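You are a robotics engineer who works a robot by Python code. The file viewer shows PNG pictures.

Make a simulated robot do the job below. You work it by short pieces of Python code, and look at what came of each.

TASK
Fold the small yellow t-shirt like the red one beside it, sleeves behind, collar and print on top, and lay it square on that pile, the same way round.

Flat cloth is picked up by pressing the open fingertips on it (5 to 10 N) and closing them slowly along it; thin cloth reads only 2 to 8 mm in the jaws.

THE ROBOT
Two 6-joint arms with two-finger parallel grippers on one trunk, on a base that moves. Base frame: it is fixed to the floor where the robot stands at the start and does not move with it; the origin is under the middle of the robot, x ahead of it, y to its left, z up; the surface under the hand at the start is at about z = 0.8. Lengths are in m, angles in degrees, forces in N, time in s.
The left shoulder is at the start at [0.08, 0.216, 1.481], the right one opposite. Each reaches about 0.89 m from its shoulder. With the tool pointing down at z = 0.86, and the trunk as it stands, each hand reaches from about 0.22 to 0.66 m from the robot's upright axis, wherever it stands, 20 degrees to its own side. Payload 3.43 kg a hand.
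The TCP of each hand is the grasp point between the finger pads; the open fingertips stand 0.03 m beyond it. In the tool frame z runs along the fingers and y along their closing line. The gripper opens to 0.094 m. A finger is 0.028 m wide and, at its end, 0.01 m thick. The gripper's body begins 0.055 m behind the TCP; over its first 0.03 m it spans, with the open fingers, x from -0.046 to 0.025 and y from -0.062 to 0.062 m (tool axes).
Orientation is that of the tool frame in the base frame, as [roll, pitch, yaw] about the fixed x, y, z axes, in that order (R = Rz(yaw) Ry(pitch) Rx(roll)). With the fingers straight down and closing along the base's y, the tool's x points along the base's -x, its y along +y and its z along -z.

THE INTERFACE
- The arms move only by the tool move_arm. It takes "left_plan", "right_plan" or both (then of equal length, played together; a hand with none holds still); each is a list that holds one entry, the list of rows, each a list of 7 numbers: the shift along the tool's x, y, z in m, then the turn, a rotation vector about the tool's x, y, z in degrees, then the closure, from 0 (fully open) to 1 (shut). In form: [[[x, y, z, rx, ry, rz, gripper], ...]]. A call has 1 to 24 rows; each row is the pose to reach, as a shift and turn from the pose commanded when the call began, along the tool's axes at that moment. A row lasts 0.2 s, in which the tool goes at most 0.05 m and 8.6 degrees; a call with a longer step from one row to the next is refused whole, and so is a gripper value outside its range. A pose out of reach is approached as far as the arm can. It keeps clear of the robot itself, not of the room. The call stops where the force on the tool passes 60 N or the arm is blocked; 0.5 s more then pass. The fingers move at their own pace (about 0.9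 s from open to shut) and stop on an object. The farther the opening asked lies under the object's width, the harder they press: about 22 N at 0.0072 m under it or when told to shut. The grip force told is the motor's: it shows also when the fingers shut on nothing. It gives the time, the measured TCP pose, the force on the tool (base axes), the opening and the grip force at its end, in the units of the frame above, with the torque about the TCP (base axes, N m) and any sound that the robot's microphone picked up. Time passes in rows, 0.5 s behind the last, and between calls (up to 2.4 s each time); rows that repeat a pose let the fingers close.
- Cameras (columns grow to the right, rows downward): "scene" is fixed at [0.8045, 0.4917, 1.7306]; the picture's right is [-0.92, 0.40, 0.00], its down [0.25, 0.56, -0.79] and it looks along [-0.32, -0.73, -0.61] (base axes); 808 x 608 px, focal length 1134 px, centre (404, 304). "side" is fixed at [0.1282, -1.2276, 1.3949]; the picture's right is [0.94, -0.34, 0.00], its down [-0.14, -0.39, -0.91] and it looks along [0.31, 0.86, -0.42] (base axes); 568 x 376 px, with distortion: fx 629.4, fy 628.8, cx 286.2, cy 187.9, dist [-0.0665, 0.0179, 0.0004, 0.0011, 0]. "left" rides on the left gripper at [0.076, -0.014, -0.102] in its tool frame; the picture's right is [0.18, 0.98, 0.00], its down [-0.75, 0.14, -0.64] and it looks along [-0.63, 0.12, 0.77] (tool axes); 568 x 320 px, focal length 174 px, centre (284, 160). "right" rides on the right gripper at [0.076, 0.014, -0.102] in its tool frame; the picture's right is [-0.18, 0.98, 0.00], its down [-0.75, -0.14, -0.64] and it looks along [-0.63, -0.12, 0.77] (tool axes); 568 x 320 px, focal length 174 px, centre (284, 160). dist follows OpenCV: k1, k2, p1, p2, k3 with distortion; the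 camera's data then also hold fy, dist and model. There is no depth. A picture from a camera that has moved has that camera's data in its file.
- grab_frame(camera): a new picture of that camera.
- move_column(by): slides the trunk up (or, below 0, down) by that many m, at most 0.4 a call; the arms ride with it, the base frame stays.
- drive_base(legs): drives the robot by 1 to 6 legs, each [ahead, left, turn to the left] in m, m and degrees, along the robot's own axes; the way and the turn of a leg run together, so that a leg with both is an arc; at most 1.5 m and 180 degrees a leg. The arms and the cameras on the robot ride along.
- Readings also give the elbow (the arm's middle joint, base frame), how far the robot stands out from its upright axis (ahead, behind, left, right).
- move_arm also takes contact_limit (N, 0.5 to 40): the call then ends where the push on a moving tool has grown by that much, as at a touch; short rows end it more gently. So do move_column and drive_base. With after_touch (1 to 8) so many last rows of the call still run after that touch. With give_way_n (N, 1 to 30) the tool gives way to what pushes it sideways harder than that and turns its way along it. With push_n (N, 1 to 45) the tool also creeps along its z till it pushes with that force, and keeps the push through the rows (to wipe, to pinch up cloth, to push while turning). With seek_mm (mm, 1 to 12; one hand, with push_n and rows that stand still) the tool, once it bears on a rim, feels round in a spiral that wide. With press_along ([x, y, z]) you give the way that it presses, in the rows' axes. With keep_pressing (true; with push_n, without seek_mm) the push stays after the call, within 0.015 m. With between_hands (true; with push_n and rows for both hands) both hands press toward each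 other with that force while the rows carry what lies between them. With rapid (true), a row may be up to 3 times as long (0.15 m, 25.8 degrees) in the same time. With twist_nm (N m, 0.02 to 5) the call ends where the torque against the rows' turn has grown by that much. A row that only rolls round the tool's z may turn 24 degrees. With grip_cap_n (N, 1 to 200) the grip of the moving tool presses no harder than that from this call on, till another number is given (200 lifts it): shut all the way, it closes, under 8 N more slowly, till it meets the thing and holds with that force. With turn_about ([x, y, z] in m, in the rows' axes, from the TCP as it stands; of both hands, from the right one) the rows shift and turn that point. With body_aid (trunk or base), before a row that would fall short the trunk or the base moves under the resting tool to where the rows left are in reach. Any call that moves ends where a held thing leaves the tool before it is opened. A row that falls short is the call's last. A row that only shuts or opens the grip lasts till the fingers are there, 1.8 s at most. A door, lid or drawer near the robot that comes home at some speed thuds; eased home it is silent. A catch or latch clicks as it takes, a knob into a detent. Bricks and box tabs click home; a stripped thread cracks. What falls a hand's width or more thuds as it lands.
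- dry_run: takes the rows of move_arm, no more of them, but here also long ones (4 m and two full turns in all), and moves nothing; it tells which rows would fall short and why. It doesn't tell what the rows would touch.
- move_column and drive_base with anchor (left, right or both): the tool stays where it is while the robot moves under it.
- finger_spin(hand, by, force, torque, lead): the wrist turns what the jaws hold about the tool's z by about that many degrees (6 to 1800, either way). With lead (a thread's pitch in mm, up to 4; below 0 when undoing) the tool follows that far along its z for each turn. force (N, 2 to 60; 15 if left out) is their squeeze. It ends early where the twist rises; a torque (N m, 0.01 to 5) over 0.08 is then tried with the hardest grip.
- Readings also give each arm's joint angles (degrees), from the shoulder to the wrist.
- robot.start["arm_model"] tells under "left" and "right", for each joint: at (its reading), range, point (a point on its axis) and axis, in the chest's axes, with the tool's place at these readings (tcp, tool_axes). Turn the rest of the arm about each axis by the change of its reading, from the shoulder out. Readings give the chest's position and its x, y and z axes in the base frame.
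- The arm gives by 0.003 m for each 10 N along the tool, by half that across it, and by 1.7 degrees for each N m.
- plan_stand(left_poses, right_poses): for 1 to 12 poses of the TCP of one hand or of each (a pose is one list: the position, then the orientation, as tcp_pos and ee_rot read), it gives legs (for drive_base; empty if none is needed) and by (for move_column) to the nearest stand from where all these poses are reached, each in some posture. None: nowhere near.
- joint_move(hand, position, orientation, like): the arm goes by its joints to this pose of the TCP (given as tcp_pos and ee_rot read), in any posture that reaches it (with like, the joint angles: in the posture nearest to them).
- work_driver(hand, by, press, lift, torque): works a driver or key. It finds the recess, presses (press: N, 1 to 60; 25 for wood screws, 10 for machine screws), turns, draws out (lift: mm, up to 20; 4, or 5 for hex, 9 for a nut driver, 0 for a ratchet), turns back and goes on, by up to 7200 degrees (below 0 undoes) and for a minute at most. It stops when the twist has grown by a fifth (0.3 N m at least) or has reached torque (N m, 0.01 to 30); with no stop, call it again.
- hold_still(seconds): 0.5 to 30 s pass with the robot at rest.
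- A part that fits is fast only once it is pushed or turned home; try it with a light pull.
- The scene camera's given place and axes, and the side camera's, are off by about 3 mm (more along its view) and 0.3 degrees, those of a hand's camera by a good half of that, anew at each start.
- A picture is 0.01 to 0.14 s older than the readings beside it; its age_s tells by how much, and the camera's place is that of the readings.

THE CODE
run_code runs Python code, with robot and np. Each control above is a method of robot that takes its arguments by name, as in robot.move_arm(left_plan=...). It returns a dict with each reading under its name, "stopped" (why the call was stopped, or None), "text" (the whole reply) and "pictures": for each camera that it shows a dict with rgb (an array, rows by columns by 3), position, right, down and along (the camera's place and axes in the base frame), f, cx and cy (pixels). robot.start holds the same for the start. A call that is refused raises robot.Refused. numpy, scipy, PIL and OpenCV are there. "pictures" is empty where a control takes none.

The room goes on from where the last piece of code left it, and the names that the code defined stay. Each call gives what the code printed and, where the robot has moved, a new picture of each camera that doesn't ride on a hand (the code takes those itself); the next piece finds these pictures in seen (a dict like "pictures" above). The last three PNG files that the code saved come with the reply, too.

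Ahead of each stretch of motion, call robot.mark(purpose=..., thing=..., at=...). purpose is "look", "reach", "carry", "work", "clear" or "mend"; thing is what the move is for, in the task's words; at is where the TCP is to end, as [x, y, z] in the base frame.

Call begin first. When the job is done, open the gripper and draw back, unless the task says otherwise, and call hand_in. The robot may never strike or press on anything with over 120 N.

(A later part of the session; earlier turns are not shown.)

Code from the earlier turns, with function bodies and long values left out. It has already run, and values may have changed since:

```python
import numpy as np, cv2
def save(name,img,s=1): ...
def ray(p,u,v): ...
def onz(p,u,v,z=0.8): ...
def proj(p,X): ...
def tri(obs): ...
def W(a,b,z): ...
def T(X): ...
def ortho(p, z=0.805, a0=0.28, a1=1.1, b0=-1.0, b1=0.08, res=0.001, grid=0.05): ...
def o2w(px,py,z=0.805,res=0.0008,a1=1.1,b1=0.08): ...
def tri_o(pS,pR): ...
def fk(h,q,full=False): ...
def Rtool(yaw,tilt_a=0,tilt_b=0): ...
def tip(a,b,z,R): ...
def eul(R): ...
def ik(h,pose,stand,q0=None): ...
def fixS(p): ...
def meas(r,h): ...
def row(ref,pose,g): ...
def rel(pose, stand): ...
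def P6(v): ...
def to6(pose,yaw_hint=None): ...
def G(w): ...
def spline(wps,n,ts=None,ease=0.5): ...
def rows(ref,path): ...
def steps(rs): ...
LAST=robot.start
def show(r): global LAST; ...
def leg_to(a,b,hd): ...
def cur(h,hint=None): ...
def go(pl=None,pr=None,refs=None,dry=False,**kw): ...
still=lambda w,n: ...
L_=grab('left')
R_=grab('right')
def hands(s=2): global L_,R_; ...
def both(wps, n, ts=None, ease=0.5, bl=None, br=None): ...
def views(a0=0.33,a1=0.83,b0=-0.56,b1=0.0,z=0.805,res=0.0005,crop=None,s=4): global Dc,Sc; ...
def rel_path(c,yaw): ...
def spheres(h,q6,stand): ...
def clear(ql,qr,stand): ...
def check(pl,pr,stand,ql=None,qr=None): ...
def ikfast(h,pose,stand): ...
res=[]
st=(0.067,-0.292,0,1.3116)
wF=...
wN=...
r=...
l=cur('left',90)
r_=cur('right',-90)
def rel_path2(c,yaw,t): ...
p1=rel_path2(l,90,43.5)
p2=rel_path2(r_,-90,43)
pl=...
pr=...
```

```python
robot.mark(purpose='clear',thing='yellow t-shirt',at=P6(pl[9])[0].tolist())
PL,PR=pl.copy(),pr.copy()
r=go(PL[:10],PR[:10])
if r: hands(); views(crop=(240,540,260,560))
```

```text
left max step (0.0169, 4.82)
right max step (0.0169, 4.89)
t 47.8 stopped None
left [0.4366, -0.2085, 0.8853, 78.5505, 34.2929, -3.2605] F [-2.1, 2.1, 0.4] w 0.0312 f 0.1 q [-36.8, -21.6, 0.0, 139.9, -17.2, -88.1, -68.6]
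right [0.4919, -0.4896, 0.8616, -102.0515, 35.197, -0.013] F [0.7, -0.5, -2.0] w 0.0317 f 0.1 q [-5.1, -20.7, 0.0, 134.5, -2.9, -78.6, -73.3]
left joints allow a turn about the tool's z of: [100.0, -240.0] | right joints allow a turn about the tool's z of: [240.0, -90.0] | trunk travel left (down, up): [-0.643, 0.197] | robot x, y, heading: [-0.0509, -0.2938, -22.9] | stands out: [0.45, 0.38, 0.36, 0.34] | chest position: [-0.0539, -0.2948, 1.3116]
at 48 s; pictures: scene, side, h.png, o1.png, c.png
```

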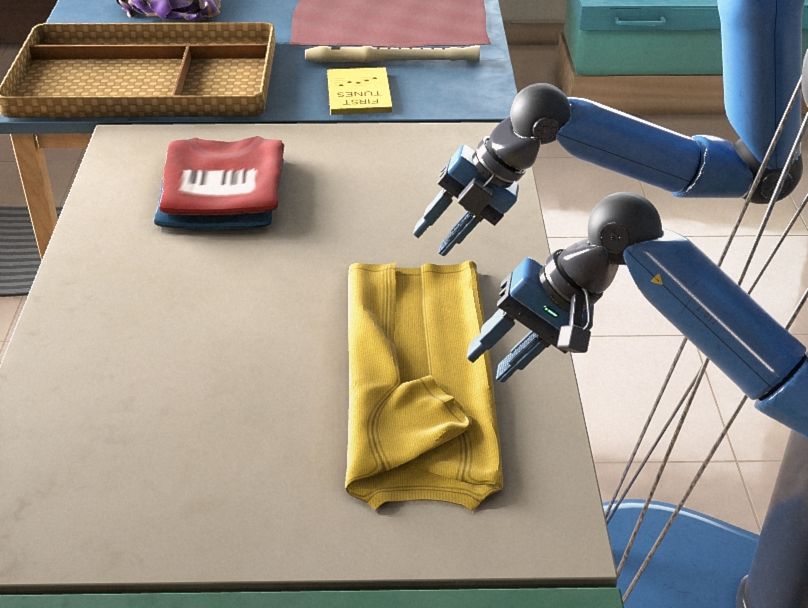

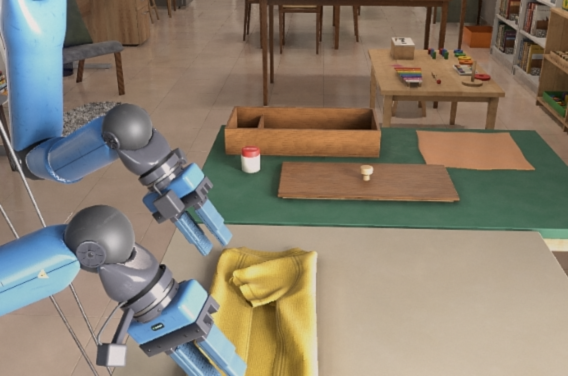

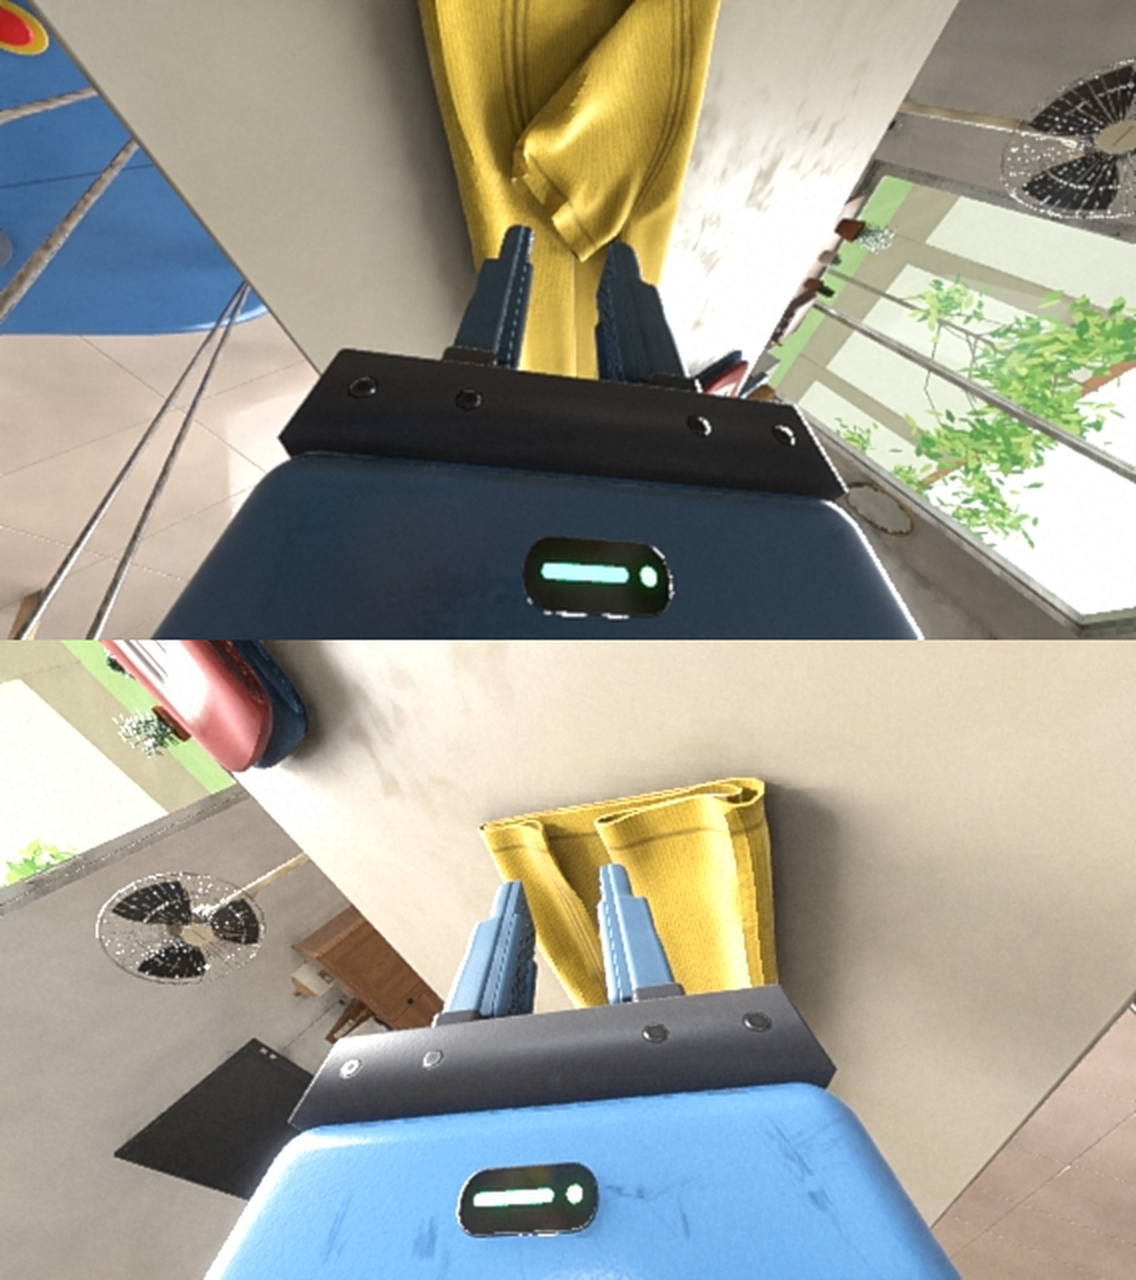

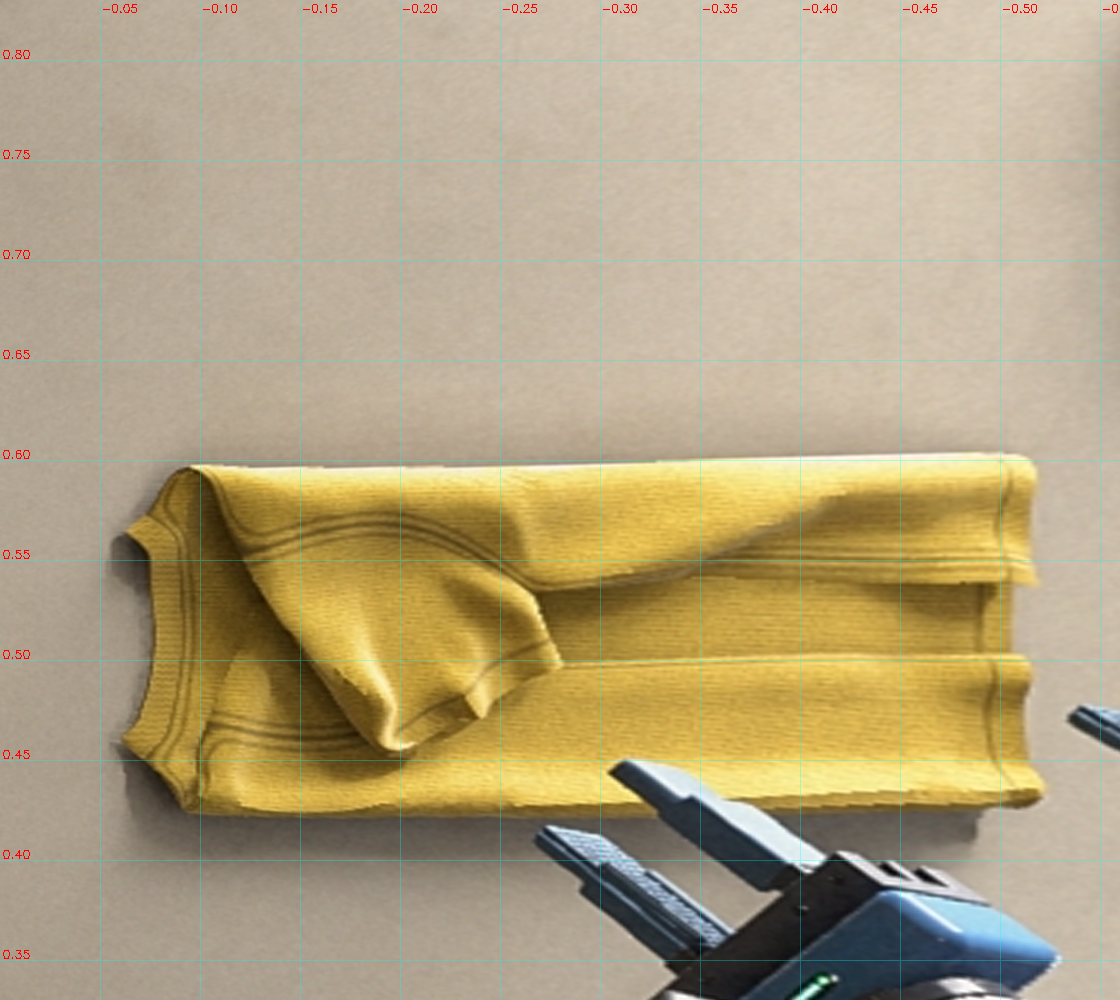

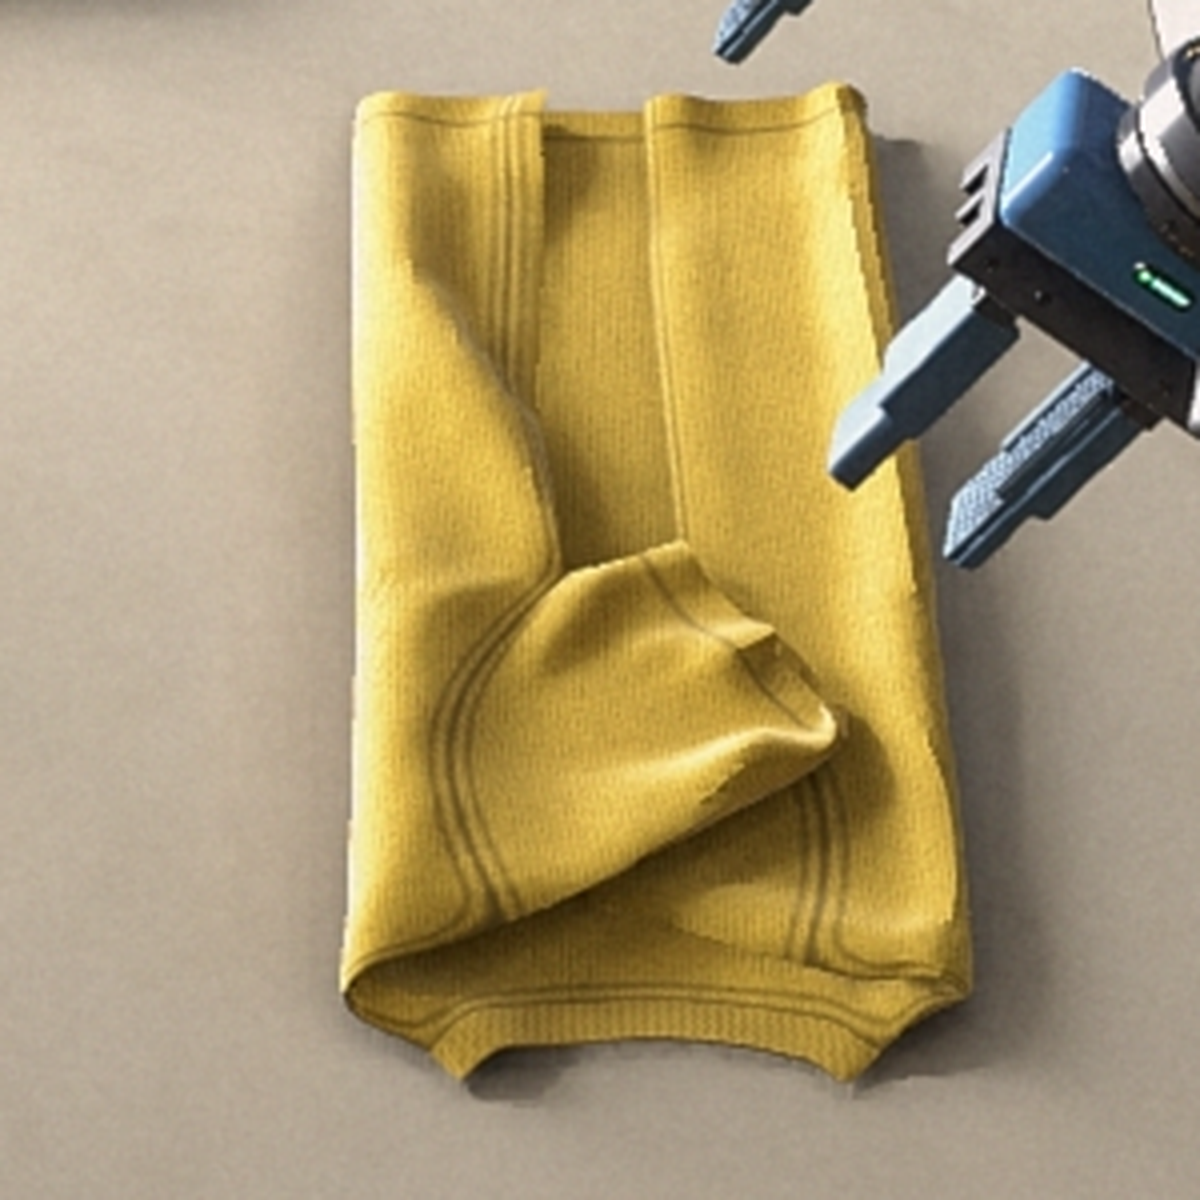

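```python
robot.mark(purpose='reach',thing='yellow t-shirt',at=W(0.584,-0.478,0.833).tolist())
PL[10:,6]=np.minimum(PL[10:,6],0.041); PR[10:,6]=np.minimum(PR[10:,6],0.041)
PL[-1,0]=0.583; PR[-1,0]=0.447
r=go(PL[10:],PR[10:])
if r:
    hands()
    save('o2.png',np.hstack([ortho(L_,z=0.81,a0=0.38,a1=0.66,b0=-0.58,b1=-0.35,res=0.0004,grid=0.025),ortho(R_,z=0.81,a0=0.38,a1=0.66,b0=-0.58,b1=-0.35,res=0.0004,grid=0.025)]))
```

```text
left max step (0.0296, 6.89)
right max step (0.0048, 6.83)
t 51.3 stopped None
left [0.5829, -0.4754, 0.8477, 0.1, 0.0035, -2.0] F [-1.5, 1.7, -0.4] w 0.0403 f 0.1 q [-41.7, 41.3, 0.0, 58.8, 1.4, -98.7, -137.9]
right [0.4476, -0.4756, 0.8434, -179.6, 10.8997, 0.0761] F [-0.4, -0.6, 0.1] w 0.0408 f 0.1 q [-7.2, -11.3, 0.0, 131.0, -1.3, -108.8, 6.1]
left joints allow a turn about the tool's z of: [30.0, -310.0] | right joints allow a turn about the tool's z of: [160.0, -170.0] | trunk travel left (down, up): [-0.643, 0.197] | robot x, y, heading: [-0.0509, -0.2938, -22.9] | stands out: [0.62, 0.38, 0.36, 0.34] | chest position: [-0.0537, -0.2945, 1.3116]
at 51 s; pictures: scene, side, h.png, o2.png
```

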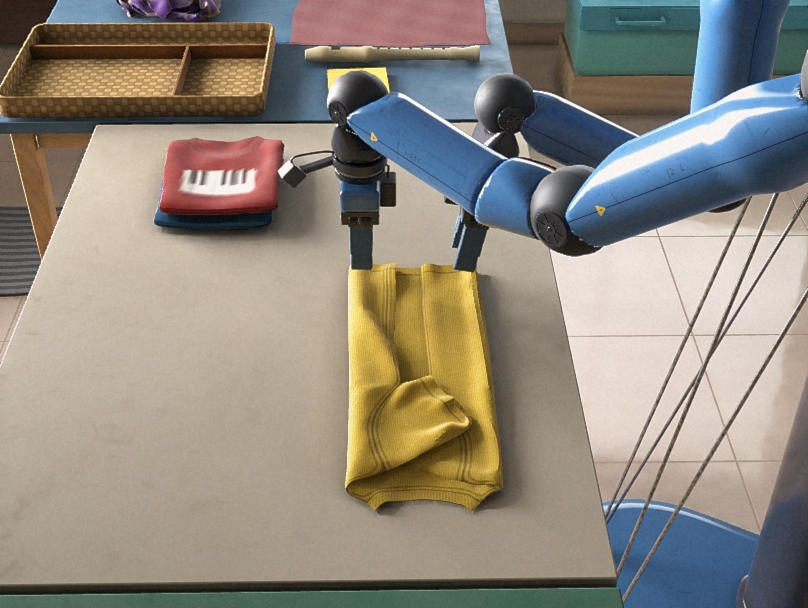

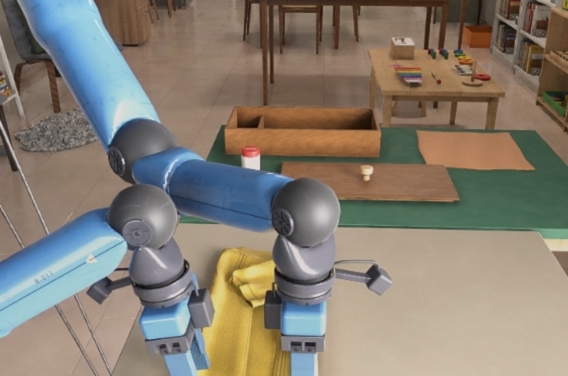

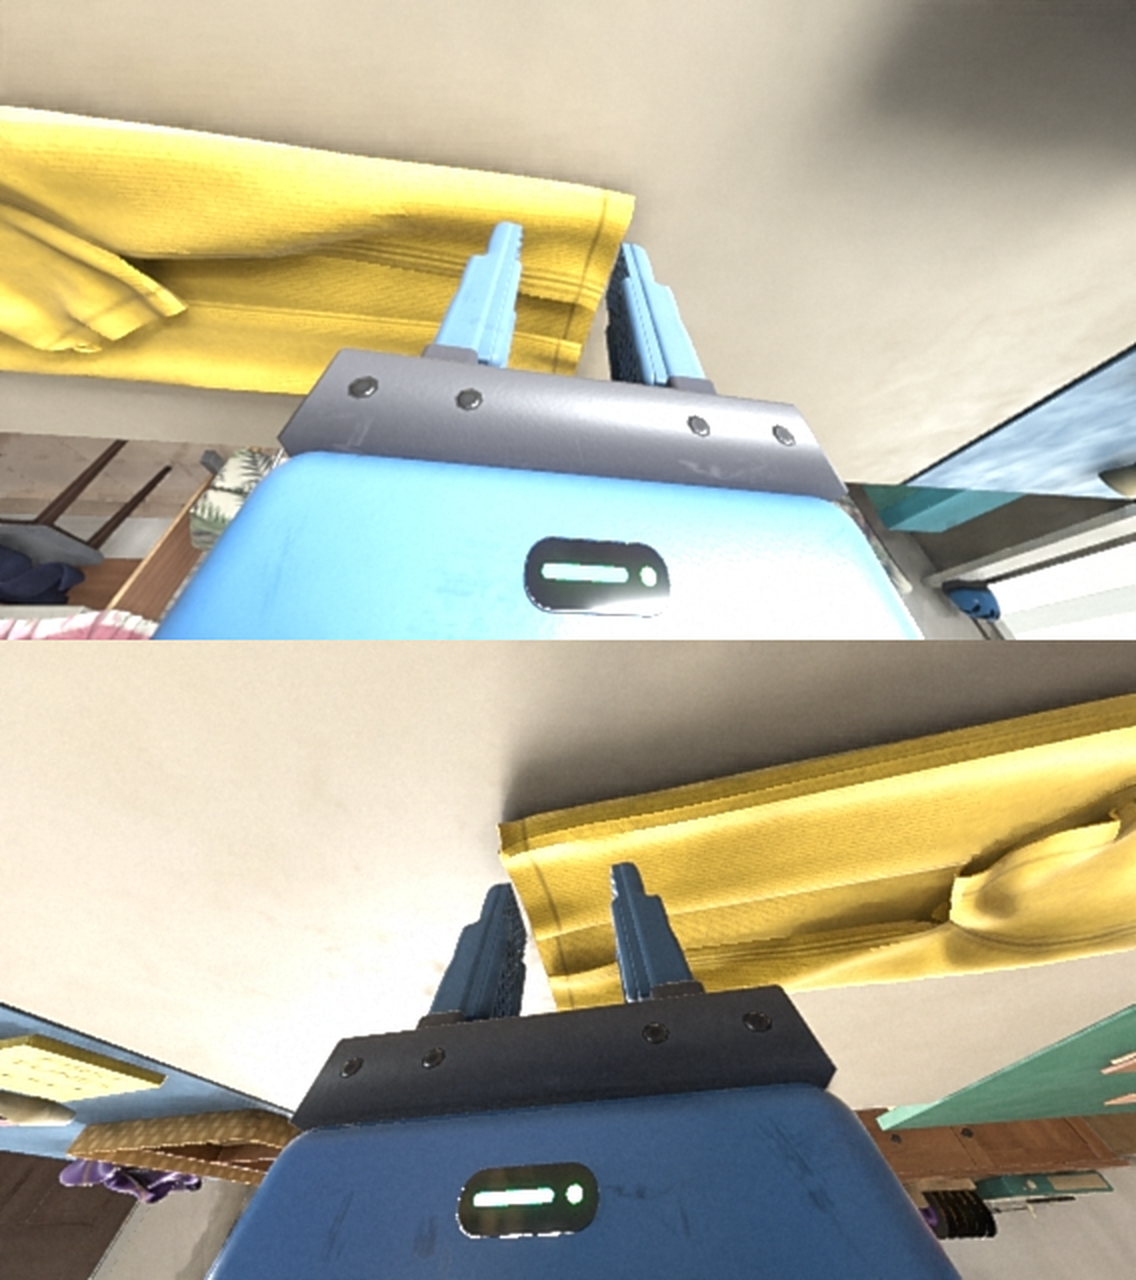

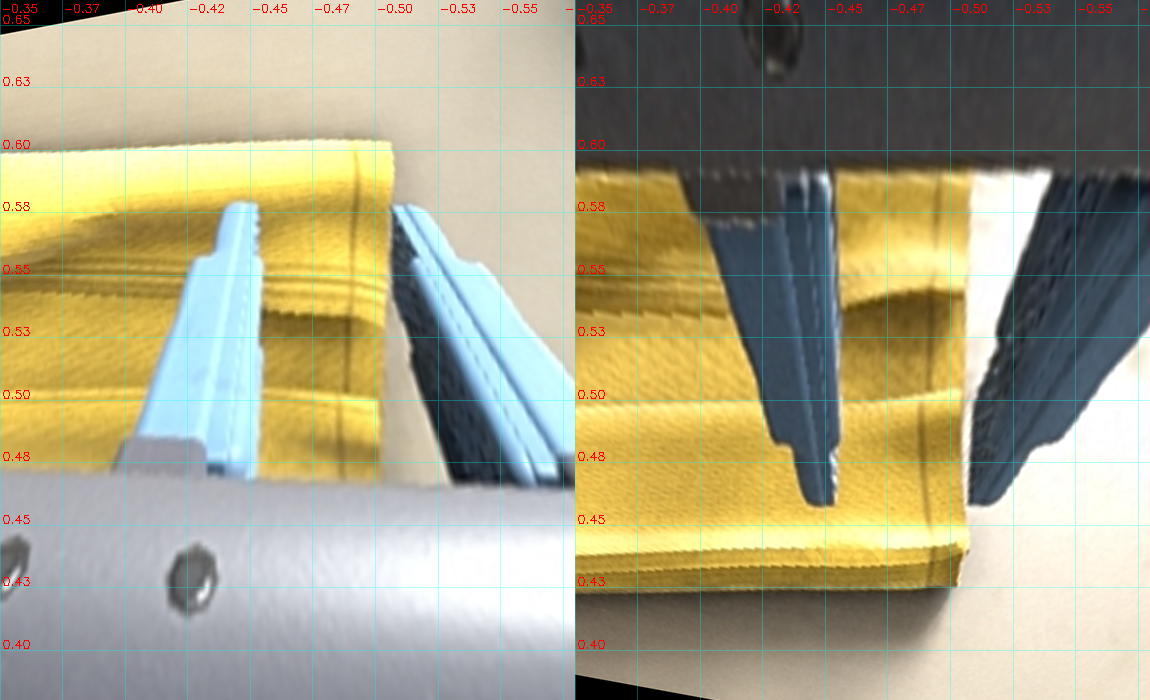

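```python
pl=spline([cur('left',0),[0.583,-0.476,0.811,0,-1,0,0.041]],5,ease=1); pl[:,6]=0.041
pr=spline([cur('right',-180),[0.448,-0.476,0.811,-180,2,0,0.041]],5,ease=1); pr[:,6]=0.041
for u,v in list(zip(pl,pr))[-1:]:
    ql,dl=ikfast('left',P6(u),st); qr,dr=ikfast('right',P6(v),st); print(ql.round(0),qr.round(0),clear(ql,qr,st))
r=go(pl,pr)
if r and not r['stopped']:
    robot.mark(purpose='work',thing='yellow t-shirt',at=W(0.583,-0.476,0.834).tolist())
    cl=still(0.041,6)+[[0,0,0,0,0,0,G(w)] for w in (0.033,0.025,0.017,0.0,0.0)]
    r=robot.move_arm(left_plan=[cl],right_plan=[cl],push_n=8); show(r)
    hands(); views()
    save('z.png',np.hstack([L_['rgb'][40:190,200:360],R_['rgb'][40:190,200:360]]),5)
```

```text
[ -42.   43.   48.    1.  -92. -138.] [  -6.   -7.  122.   -0. -113.    6.] (0.023, 15, 19)
left max step (0.0114, 0.69)
right max step (0.01, 2.75)
t 52.7 stopped None
left [0.5836, -0.4764, 0.8111, 0.1008, -0.8998, -0.1016] F [0.2, 1.0, 0.5] w 0.0403 f 0.0 q [-42.0, 43.5, 0.0, 48.2, 0.7, -92.2, -137.8]
right [0.4484, -0.4763, 0.8114, -179.9963, 2.1, 0.2] F [-0.9, -0.6, 2.7] w 0.0408 f 0.0 q [-6.2, -7.0, 0.0, 121.7, 0.0, -112.6, 6.1]
left joints allow a turn about the tool's z of: [30.0, -310.0] | right joints allow a turn about the tool's z of: [160.0, -170.0] | trunk travel left (down, up): [-0.643, 0.197] | robot x, y, heading: [-0.0509, -0.2938, -22.9] | stands out: [0.62, 0.38, 0.36, 0.34] | chest position: [-0.0538, -0.295, 1.3116]
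t 60.7 stopped None
left [0.5832, -0.478, 0.8056, 0.0024, -0.7, -0.4] F [-0.5, 0.6, 6.8] w 0.0086 f 6.9 q [-42.1, 43.8, 0.0, 46.4, 0.8, -90.6, -137.8]
right [0.4481, -0.4759, 0.8047, 179.7, 2.1, -0.011] F [-1.2, -1.7, 8.3] w 0.0081 f 5.5 q [-6.3, -7.3, 0.0, 120.6, -0.3, -111.3, 6.4]
left joints allow a turn about the tool's z of: [30.0, -310.0] | right joints allow a turn about the tool's z of: [160.0, -170.0] | trunk travel left (down, up): [-0.643, 0.197] | robot x, y, heading: [-0.0509, -0.2938, -22.9] | stands out: [0.62, 0.38, 0.36, 0.34] | chest position: [-0.055, -0.2939, 1.3116]
at 61 s; pictures: scene, side, h.png, o1.png, z.png
```

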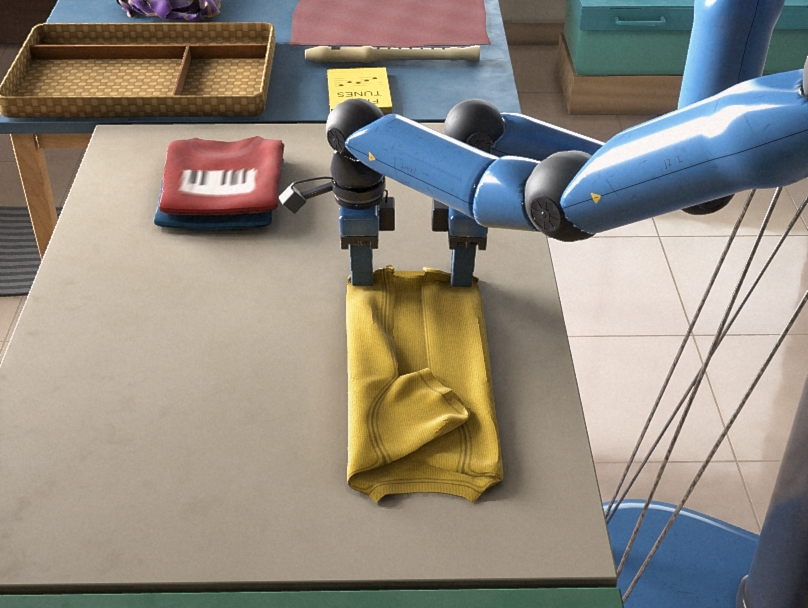

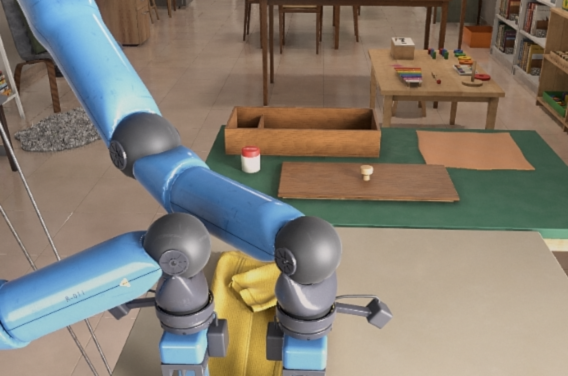

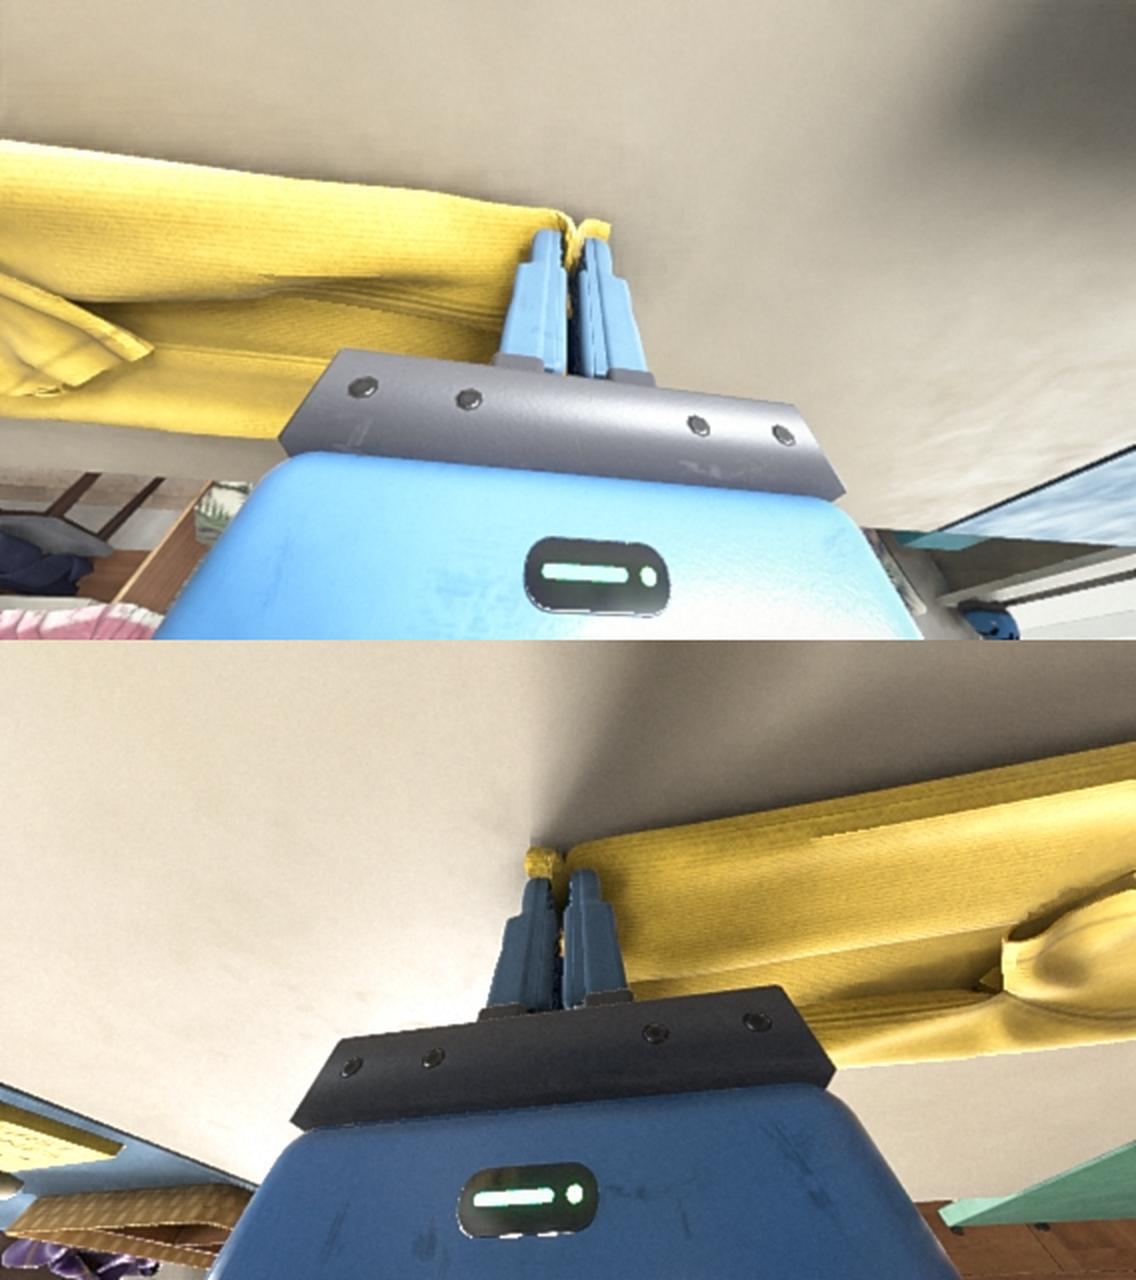

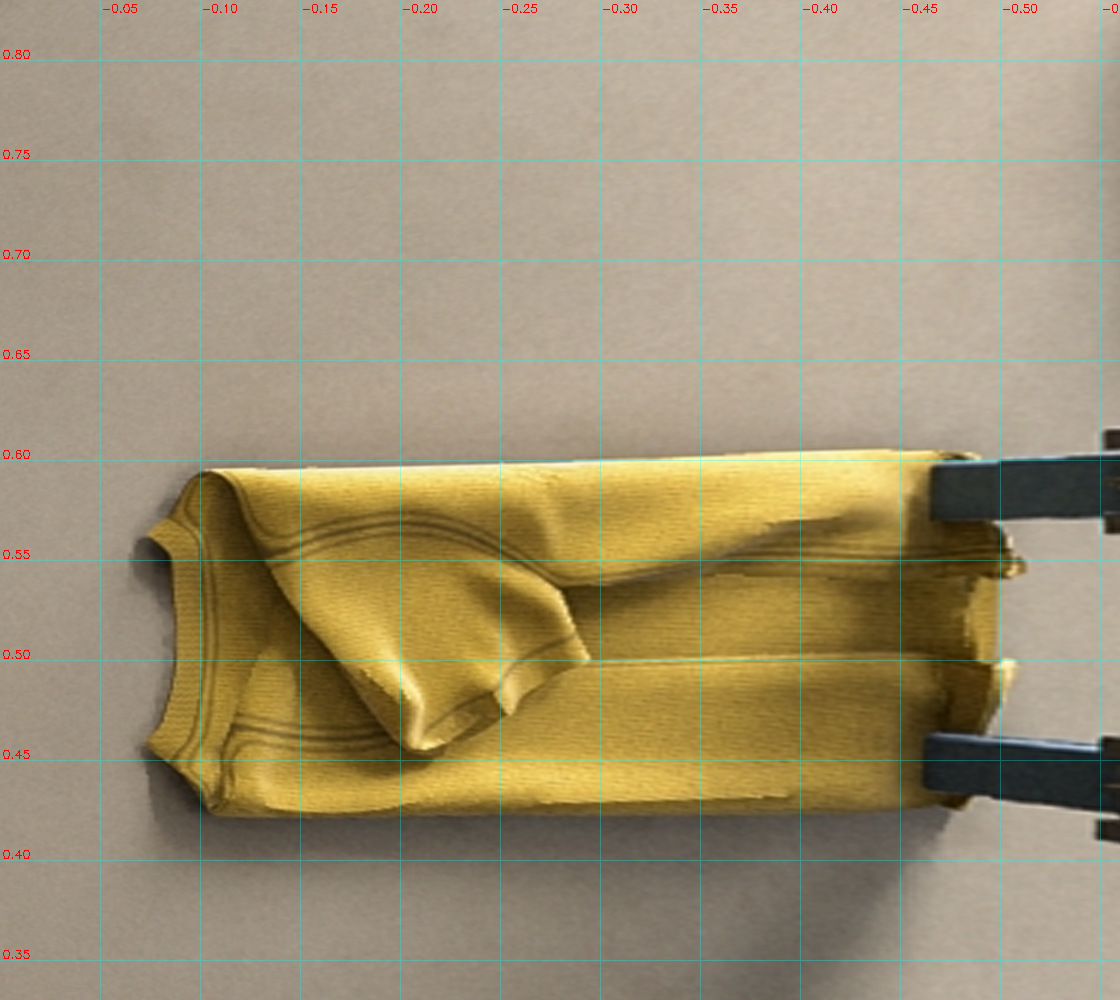

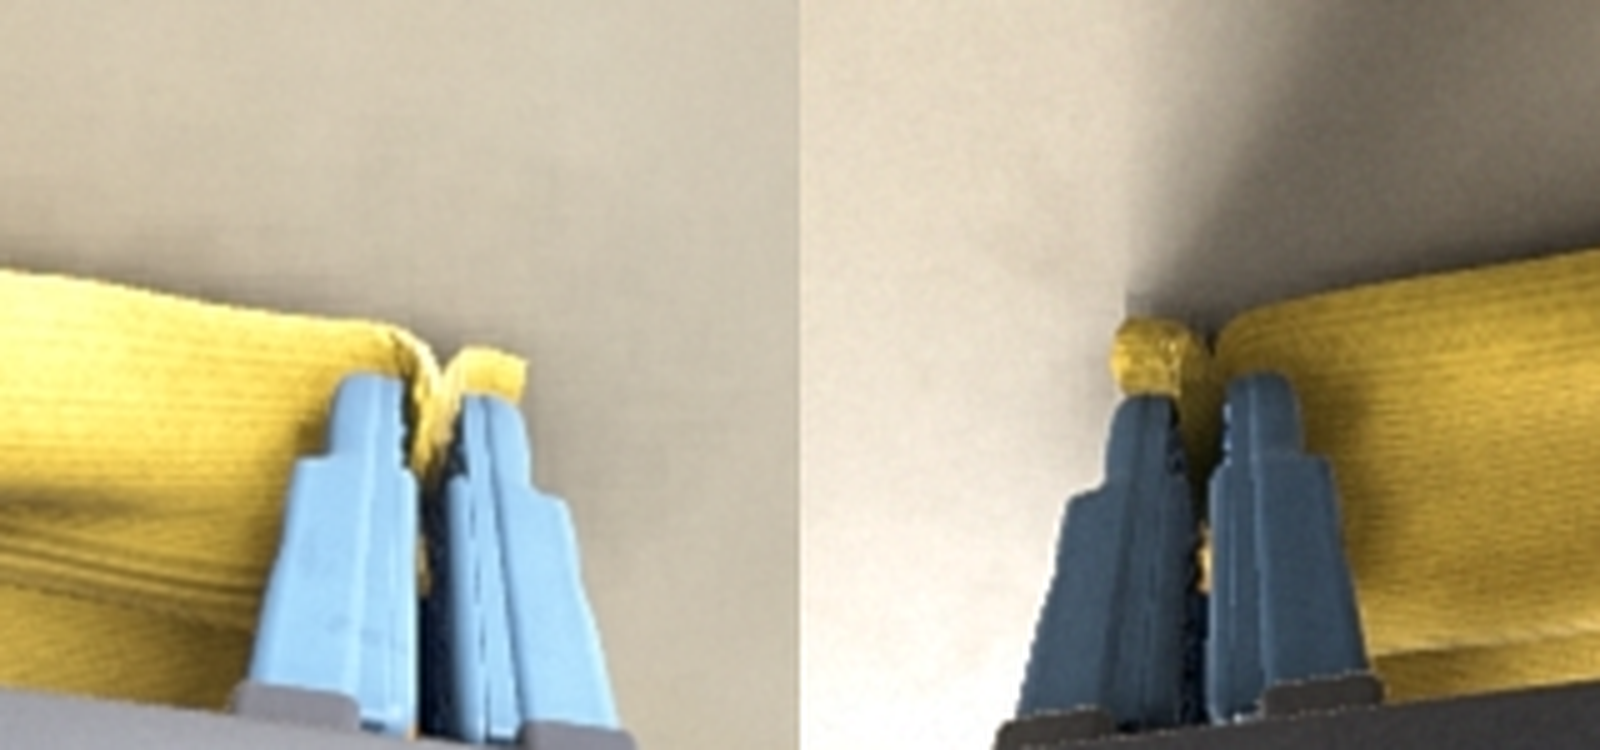

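```python
robot.mark(purpose='work',thing='yellow t-shirt',at=W(0.583,-0.477,0.945).tolist())
r=robot.move_column(by=0.115); show(r)
hands(); views()
```

```text
t 62.6 stopped None
left [0.5833, -0.4768, 0.9157, 0.1014, -0.7996, -0.2014] F [-0.3, 1.0, -1.1] w 0.0075 f 4.8 q [-42.1, 43.6, 0.0, 46.1, 0.7, -90.2, -137.7]
right [0.4485, -0.4766, 0.9151, 179.7017, 1.9005, 0.0901] F [1.6, -1.8, -1.1] w 0.0068 f 2.9 q [-6.2, -7.5, 0.0, 120.1, -0.2, -110.7, 6.4]
trunk travel left (down, up): [-0.758, 0.082] | robot x, y, heading: [-0.0509, -0.2938, -22.9] | stands out: [0.62, 0.38, 0.36, 0.34] | chest position: [-0.0534, -0.2953, 1.4268]
at 63 s; pictures: scene, side, h.png, o1.png
```

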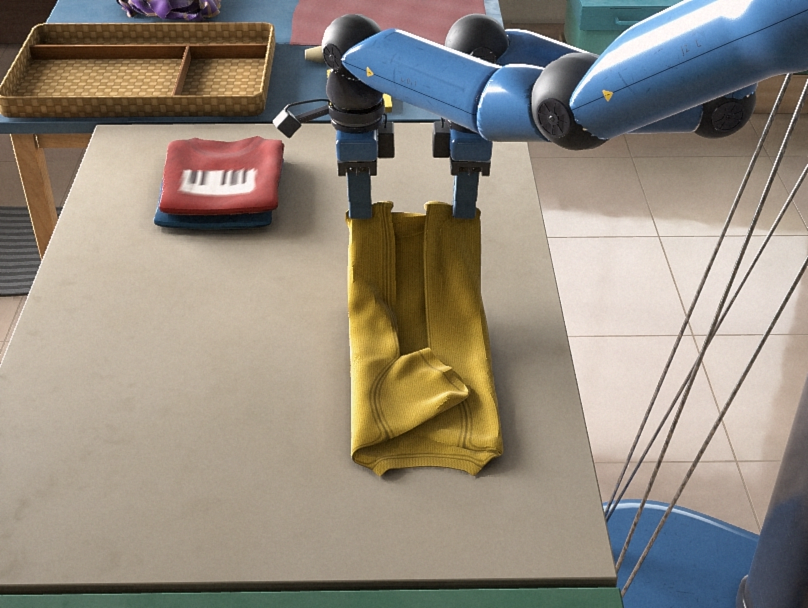

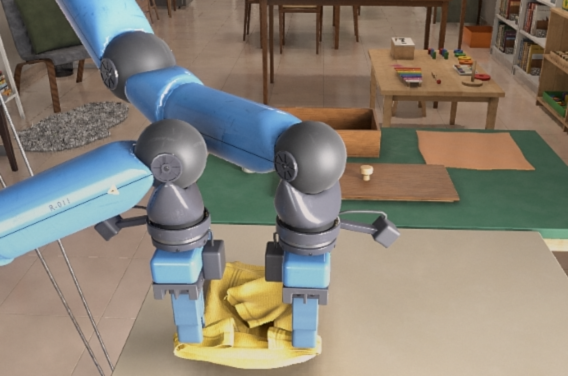

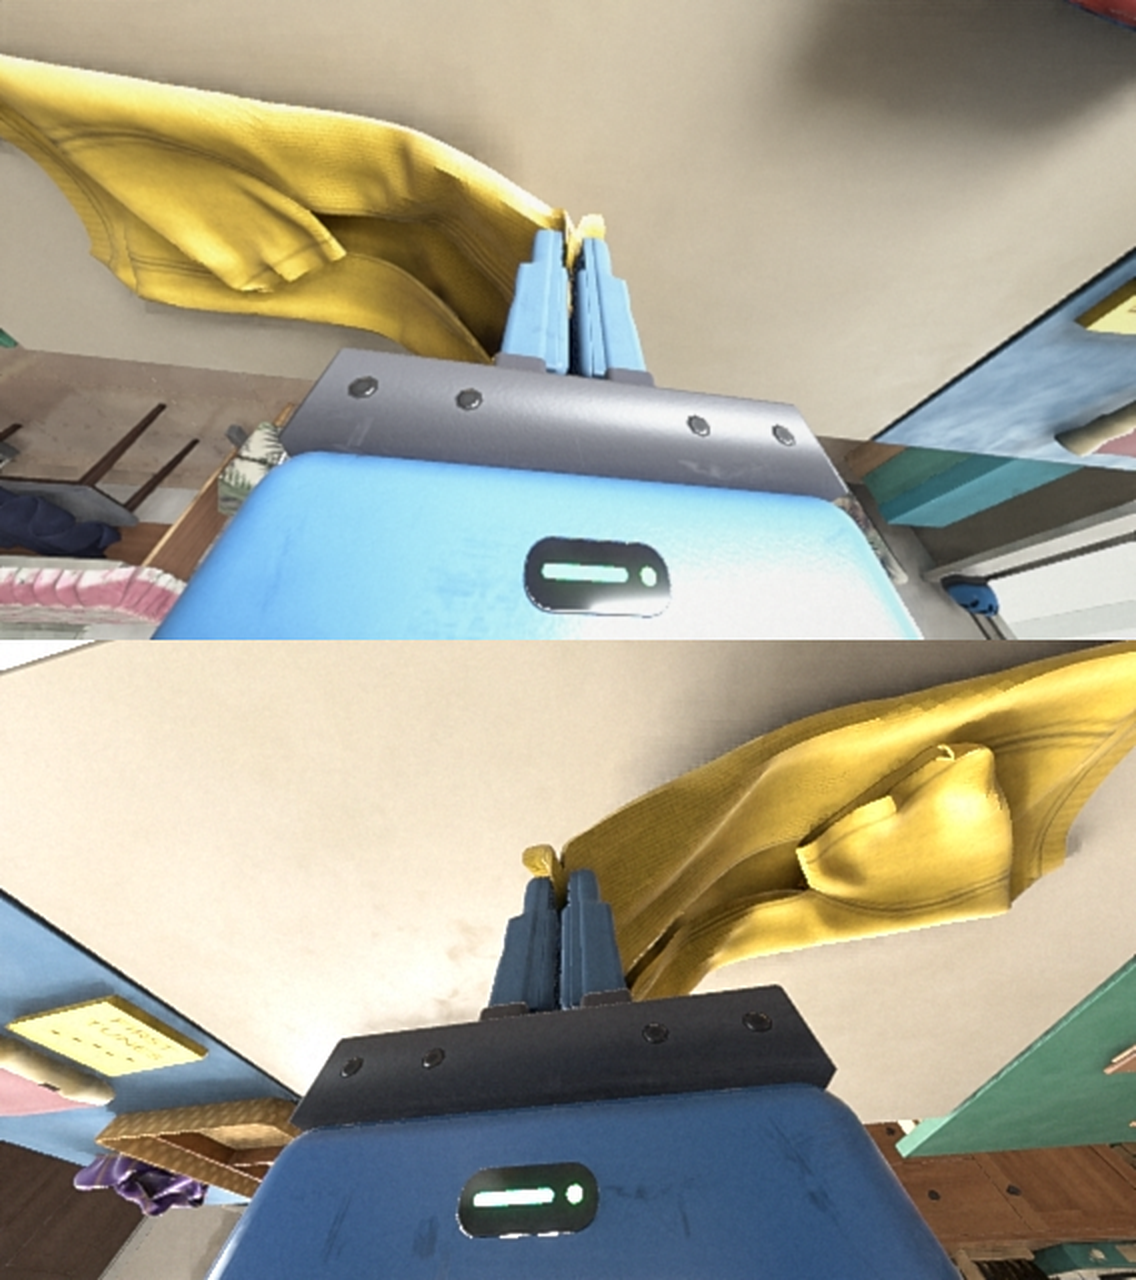

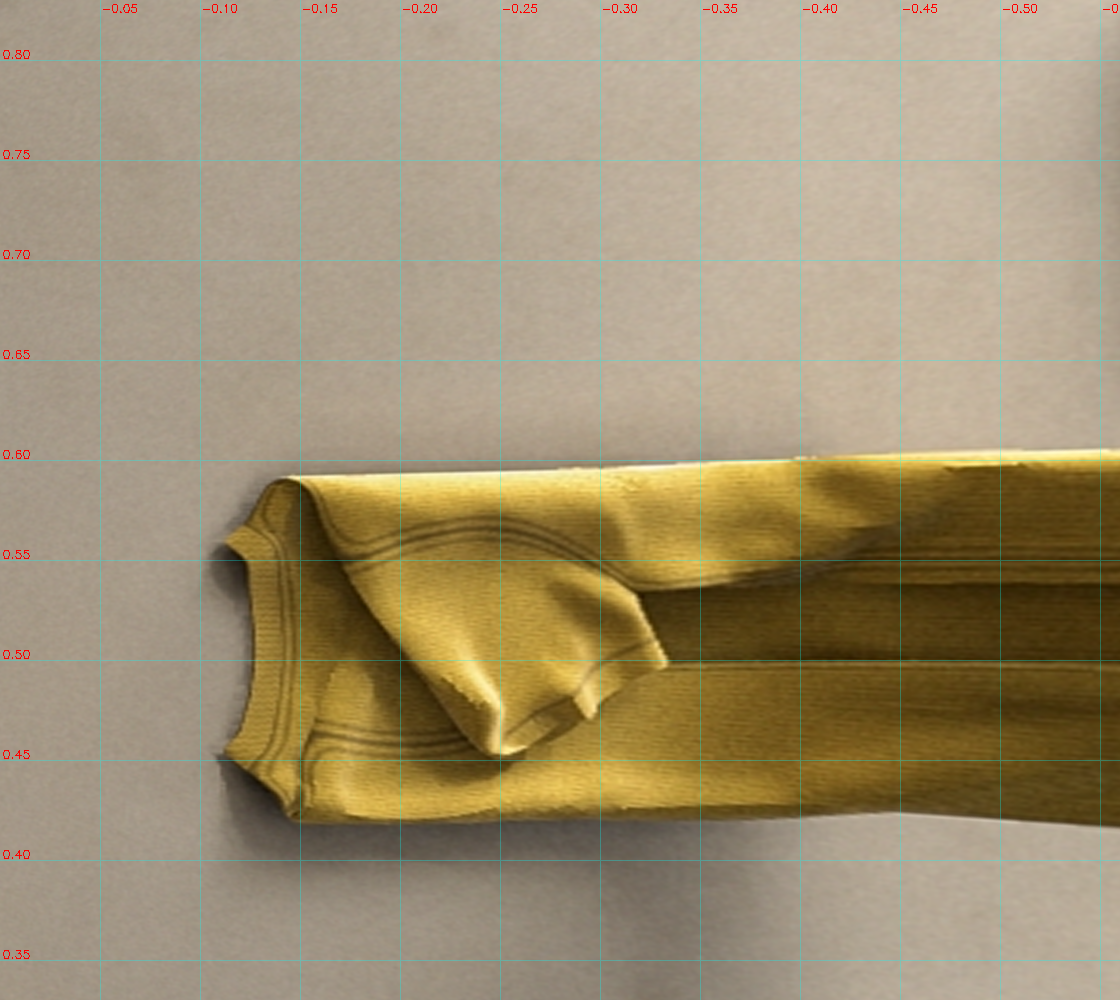

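```python
st=(0.067,-0.292,0,1.4268)
wF=[cur('left',0),[0.581,-0.41,0.945,0,1,-13,0],[0.578,-0.33,0.95,1,2,-26,0],[0.576,-0.25,0.918,3,0,-35,0],[0.574,-0.203,0.875,5,-1,-38,0],[0.574,-0.183,0.838,6,-2,-38,0]]
wN=[cur('right',180),[0.446,-0.41,0.945,180,10,-3,0],[0.443,-0.33,0.95,180,13,-7,0],[0.441,-0.25,0.918,180,11,-12,0],[0.439,-0.203,0.875,180,8,-15,0],[0.439,-0.183,0.838,180,5,-17,0]]
for u,v in zip(wF,wN):
    ql,dl=ikfast('left',P6(u),st); qr,dr=ikfast('right',P6(v),st); print(ql.round(0),round(dl,3),qr.round(0),round(dr,3),clear(ql,qr,st))
ts=[0,0.075,0.155,0.24,0.305,0.35]
pl=spline(wF,24,ts,ease=0.7); pr=spline(wN,24,ts,ease=0.7); pl[:,6]=0; pr[:,6]=0
go(pl,pr,dry=True)
```

```text
[ -42.   44.   46.    1.  -90. -138.] 0.655 [  -6.   -8.  120.   -0. -111.    6.] 0.405 (0.023, 15, 19)
[ -33.   27.   79.   10.  -98. -145.] 0.573 [ -23.   -9.  126.   -7. -109.   20.] 0.377 (0.051, 14, 21)
[ -20.   16.   93.   24.  -98. -154.] 0.522 [ -40.   -3.  120.  -15. -111.   34.] 0.405 (0.046, 13, 38)
[  -5.   12.   90.   35.  -97. -166.] 0.535 [ -51.    7.  102.  -17. -111.   45.] 0.486 (0.033, 13, 20)
[   2.   12.   81.   38.  -95. -175.] 0.566 [ -55.   15.   84.  -16. -106.   51.] 0.555 (0.003, 12, 19)
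[   5.   14.   72.   38.  -91. -180.] 0.595 [ -55.   20.   69.  -14. -101.   54.] 0.602 (-0.016, 12, 19)
left max step (0.0225, 3.26)
right max step (0.0219, 1.55)
DRY: left hand would fall short: row 19, 20, 21, 22, 23, 24 (row 19: joint 6 at its end (1 is at the shoulder); short by 0.009 m and 0.0 degrees; another posture of the arm reaches the last pose; with body_aid the robot looks for a place from which the rows are in reach)
right hand would fall short: row 20, 21, 22, 23, 24 (row 20: the arm would meet the other arm; short by 0.009 m and 1.0 degrees; another posture of the arm reaches the last pose; with body_aid the robot looks for a place from which the rows are in reach)
at 63 s; pictures: scene, side
```

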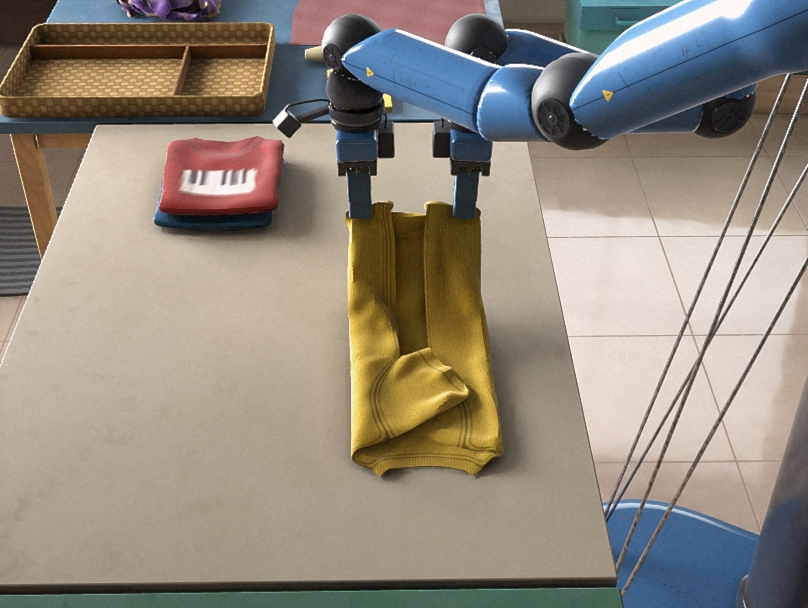

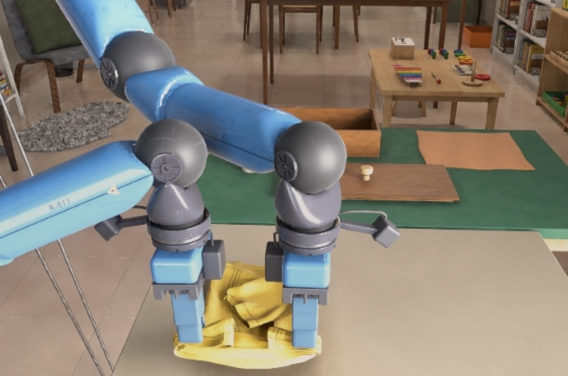

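```python
for bE in (-0.183,-0.205,-0.23):
    out=[]
    for yF in (5,10,15):
      for tF in (30,38,46,52):
        for aF in (-6,0):
          for tN in (0,6,12,18):
            for aN in (0,6,12):
              u=[0.574,bE,0.838,yF,aF,-tF]; v=[0.439,bE,0.838,180,aN,-tN]
              ql,dl=ikfast('left',P6(u),st); qr,dr=ikfast('right',P6(v),st)
              if ql[5]>0 or ql[5]<-168 or qr[4]<-112: continue
              out.append((clear(ql,qr,st)[0],yF,tF,aF,tN,aN,round(ql[5])))
    print(bE)
    for tN in (0,6,12,18): print('  ',sorted([o for o in out if o[4]==tN],reverse=True)[:3])
```

```text
-0.183
   [(0.038, 15, 30, 0, 0, 0, -166), (0.036, 15, 30, 0, 0, 6, -166), (0.036, 15, 30, -6, 0, 0, -166)]
   [(0.013, 15, 30, 0, 6, 0, -166), (0.011, 15, 30, 0, 6, 6, -166), (0.011, 15, 30, -6, 6, 0, -166)]
   [(-0.011, 15, 30, 0, 12, 0, -166), (-0.013, 15, 30, 0, 12, 6, -166), (-0.013, 15, 30, -6, 12, 0, -166)]
   [(-0.035, 15, 30, 0, 18, 0, -166), (-0.037, 15, 30, 0, 18, 6, -166), (-0.037, 15, 30, -6, 18, 12, -166)]
-0.205
   [(0.044, 15, 30, 0, 0, 6, -164), (0.044, 15, 30, 0, 0, 0, -164), (0.043, 15, 30, 0, 0, 12, -164)]
   [(0.02, 15, 30, 0, 6, 0, -164), (0.019, 15, 30, 0, 6, 12, -164), (0.019, 15, 30, 0, 6, 6, -164)]
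   [(-0.005, 15, 30, 0, 12, 12, -164), (-0.005, 15, 30, 0, 12, 6, -164), (-0.005, 15, 30, 0, 12, 0, -164)]
   [(-0.027, 15, 30, -6, 18, 12, -163), (-0.028, 15, 30, 0, 18, 12, -164), (-0.029, 15, 30, 0, 18, 6, -164)]
-0.23
   [(0.07, 15, 38, 0, 0, 12, -166), (0.069, 15, 38, -6, 0, 12, -166), (0.069, 15, 38, -6, 0, 6, -166)]
   [(0.048, 15, 38, 0, 6, 0, -166), (0.047, 15, 38, 0, 6, 6, -166), (0.046, 15, 38, 0, 6, 12, -166)]
   [(0.023, 15, 38, 0, 12, 0, -166), (0.022, 15, 38, 0, 12, 6, -166), (0.021, 15, 38, 0, 12, 12, -166)]
   [(-0.001, 15, 38, 0, 18, 0, -166), (-0.002, 15, 38, 0, 18, 6, -166), (-0.003, 15, 38, 0, 18, 12, -166)]
at 63 s; pictures: none, as the robot has not moved
```

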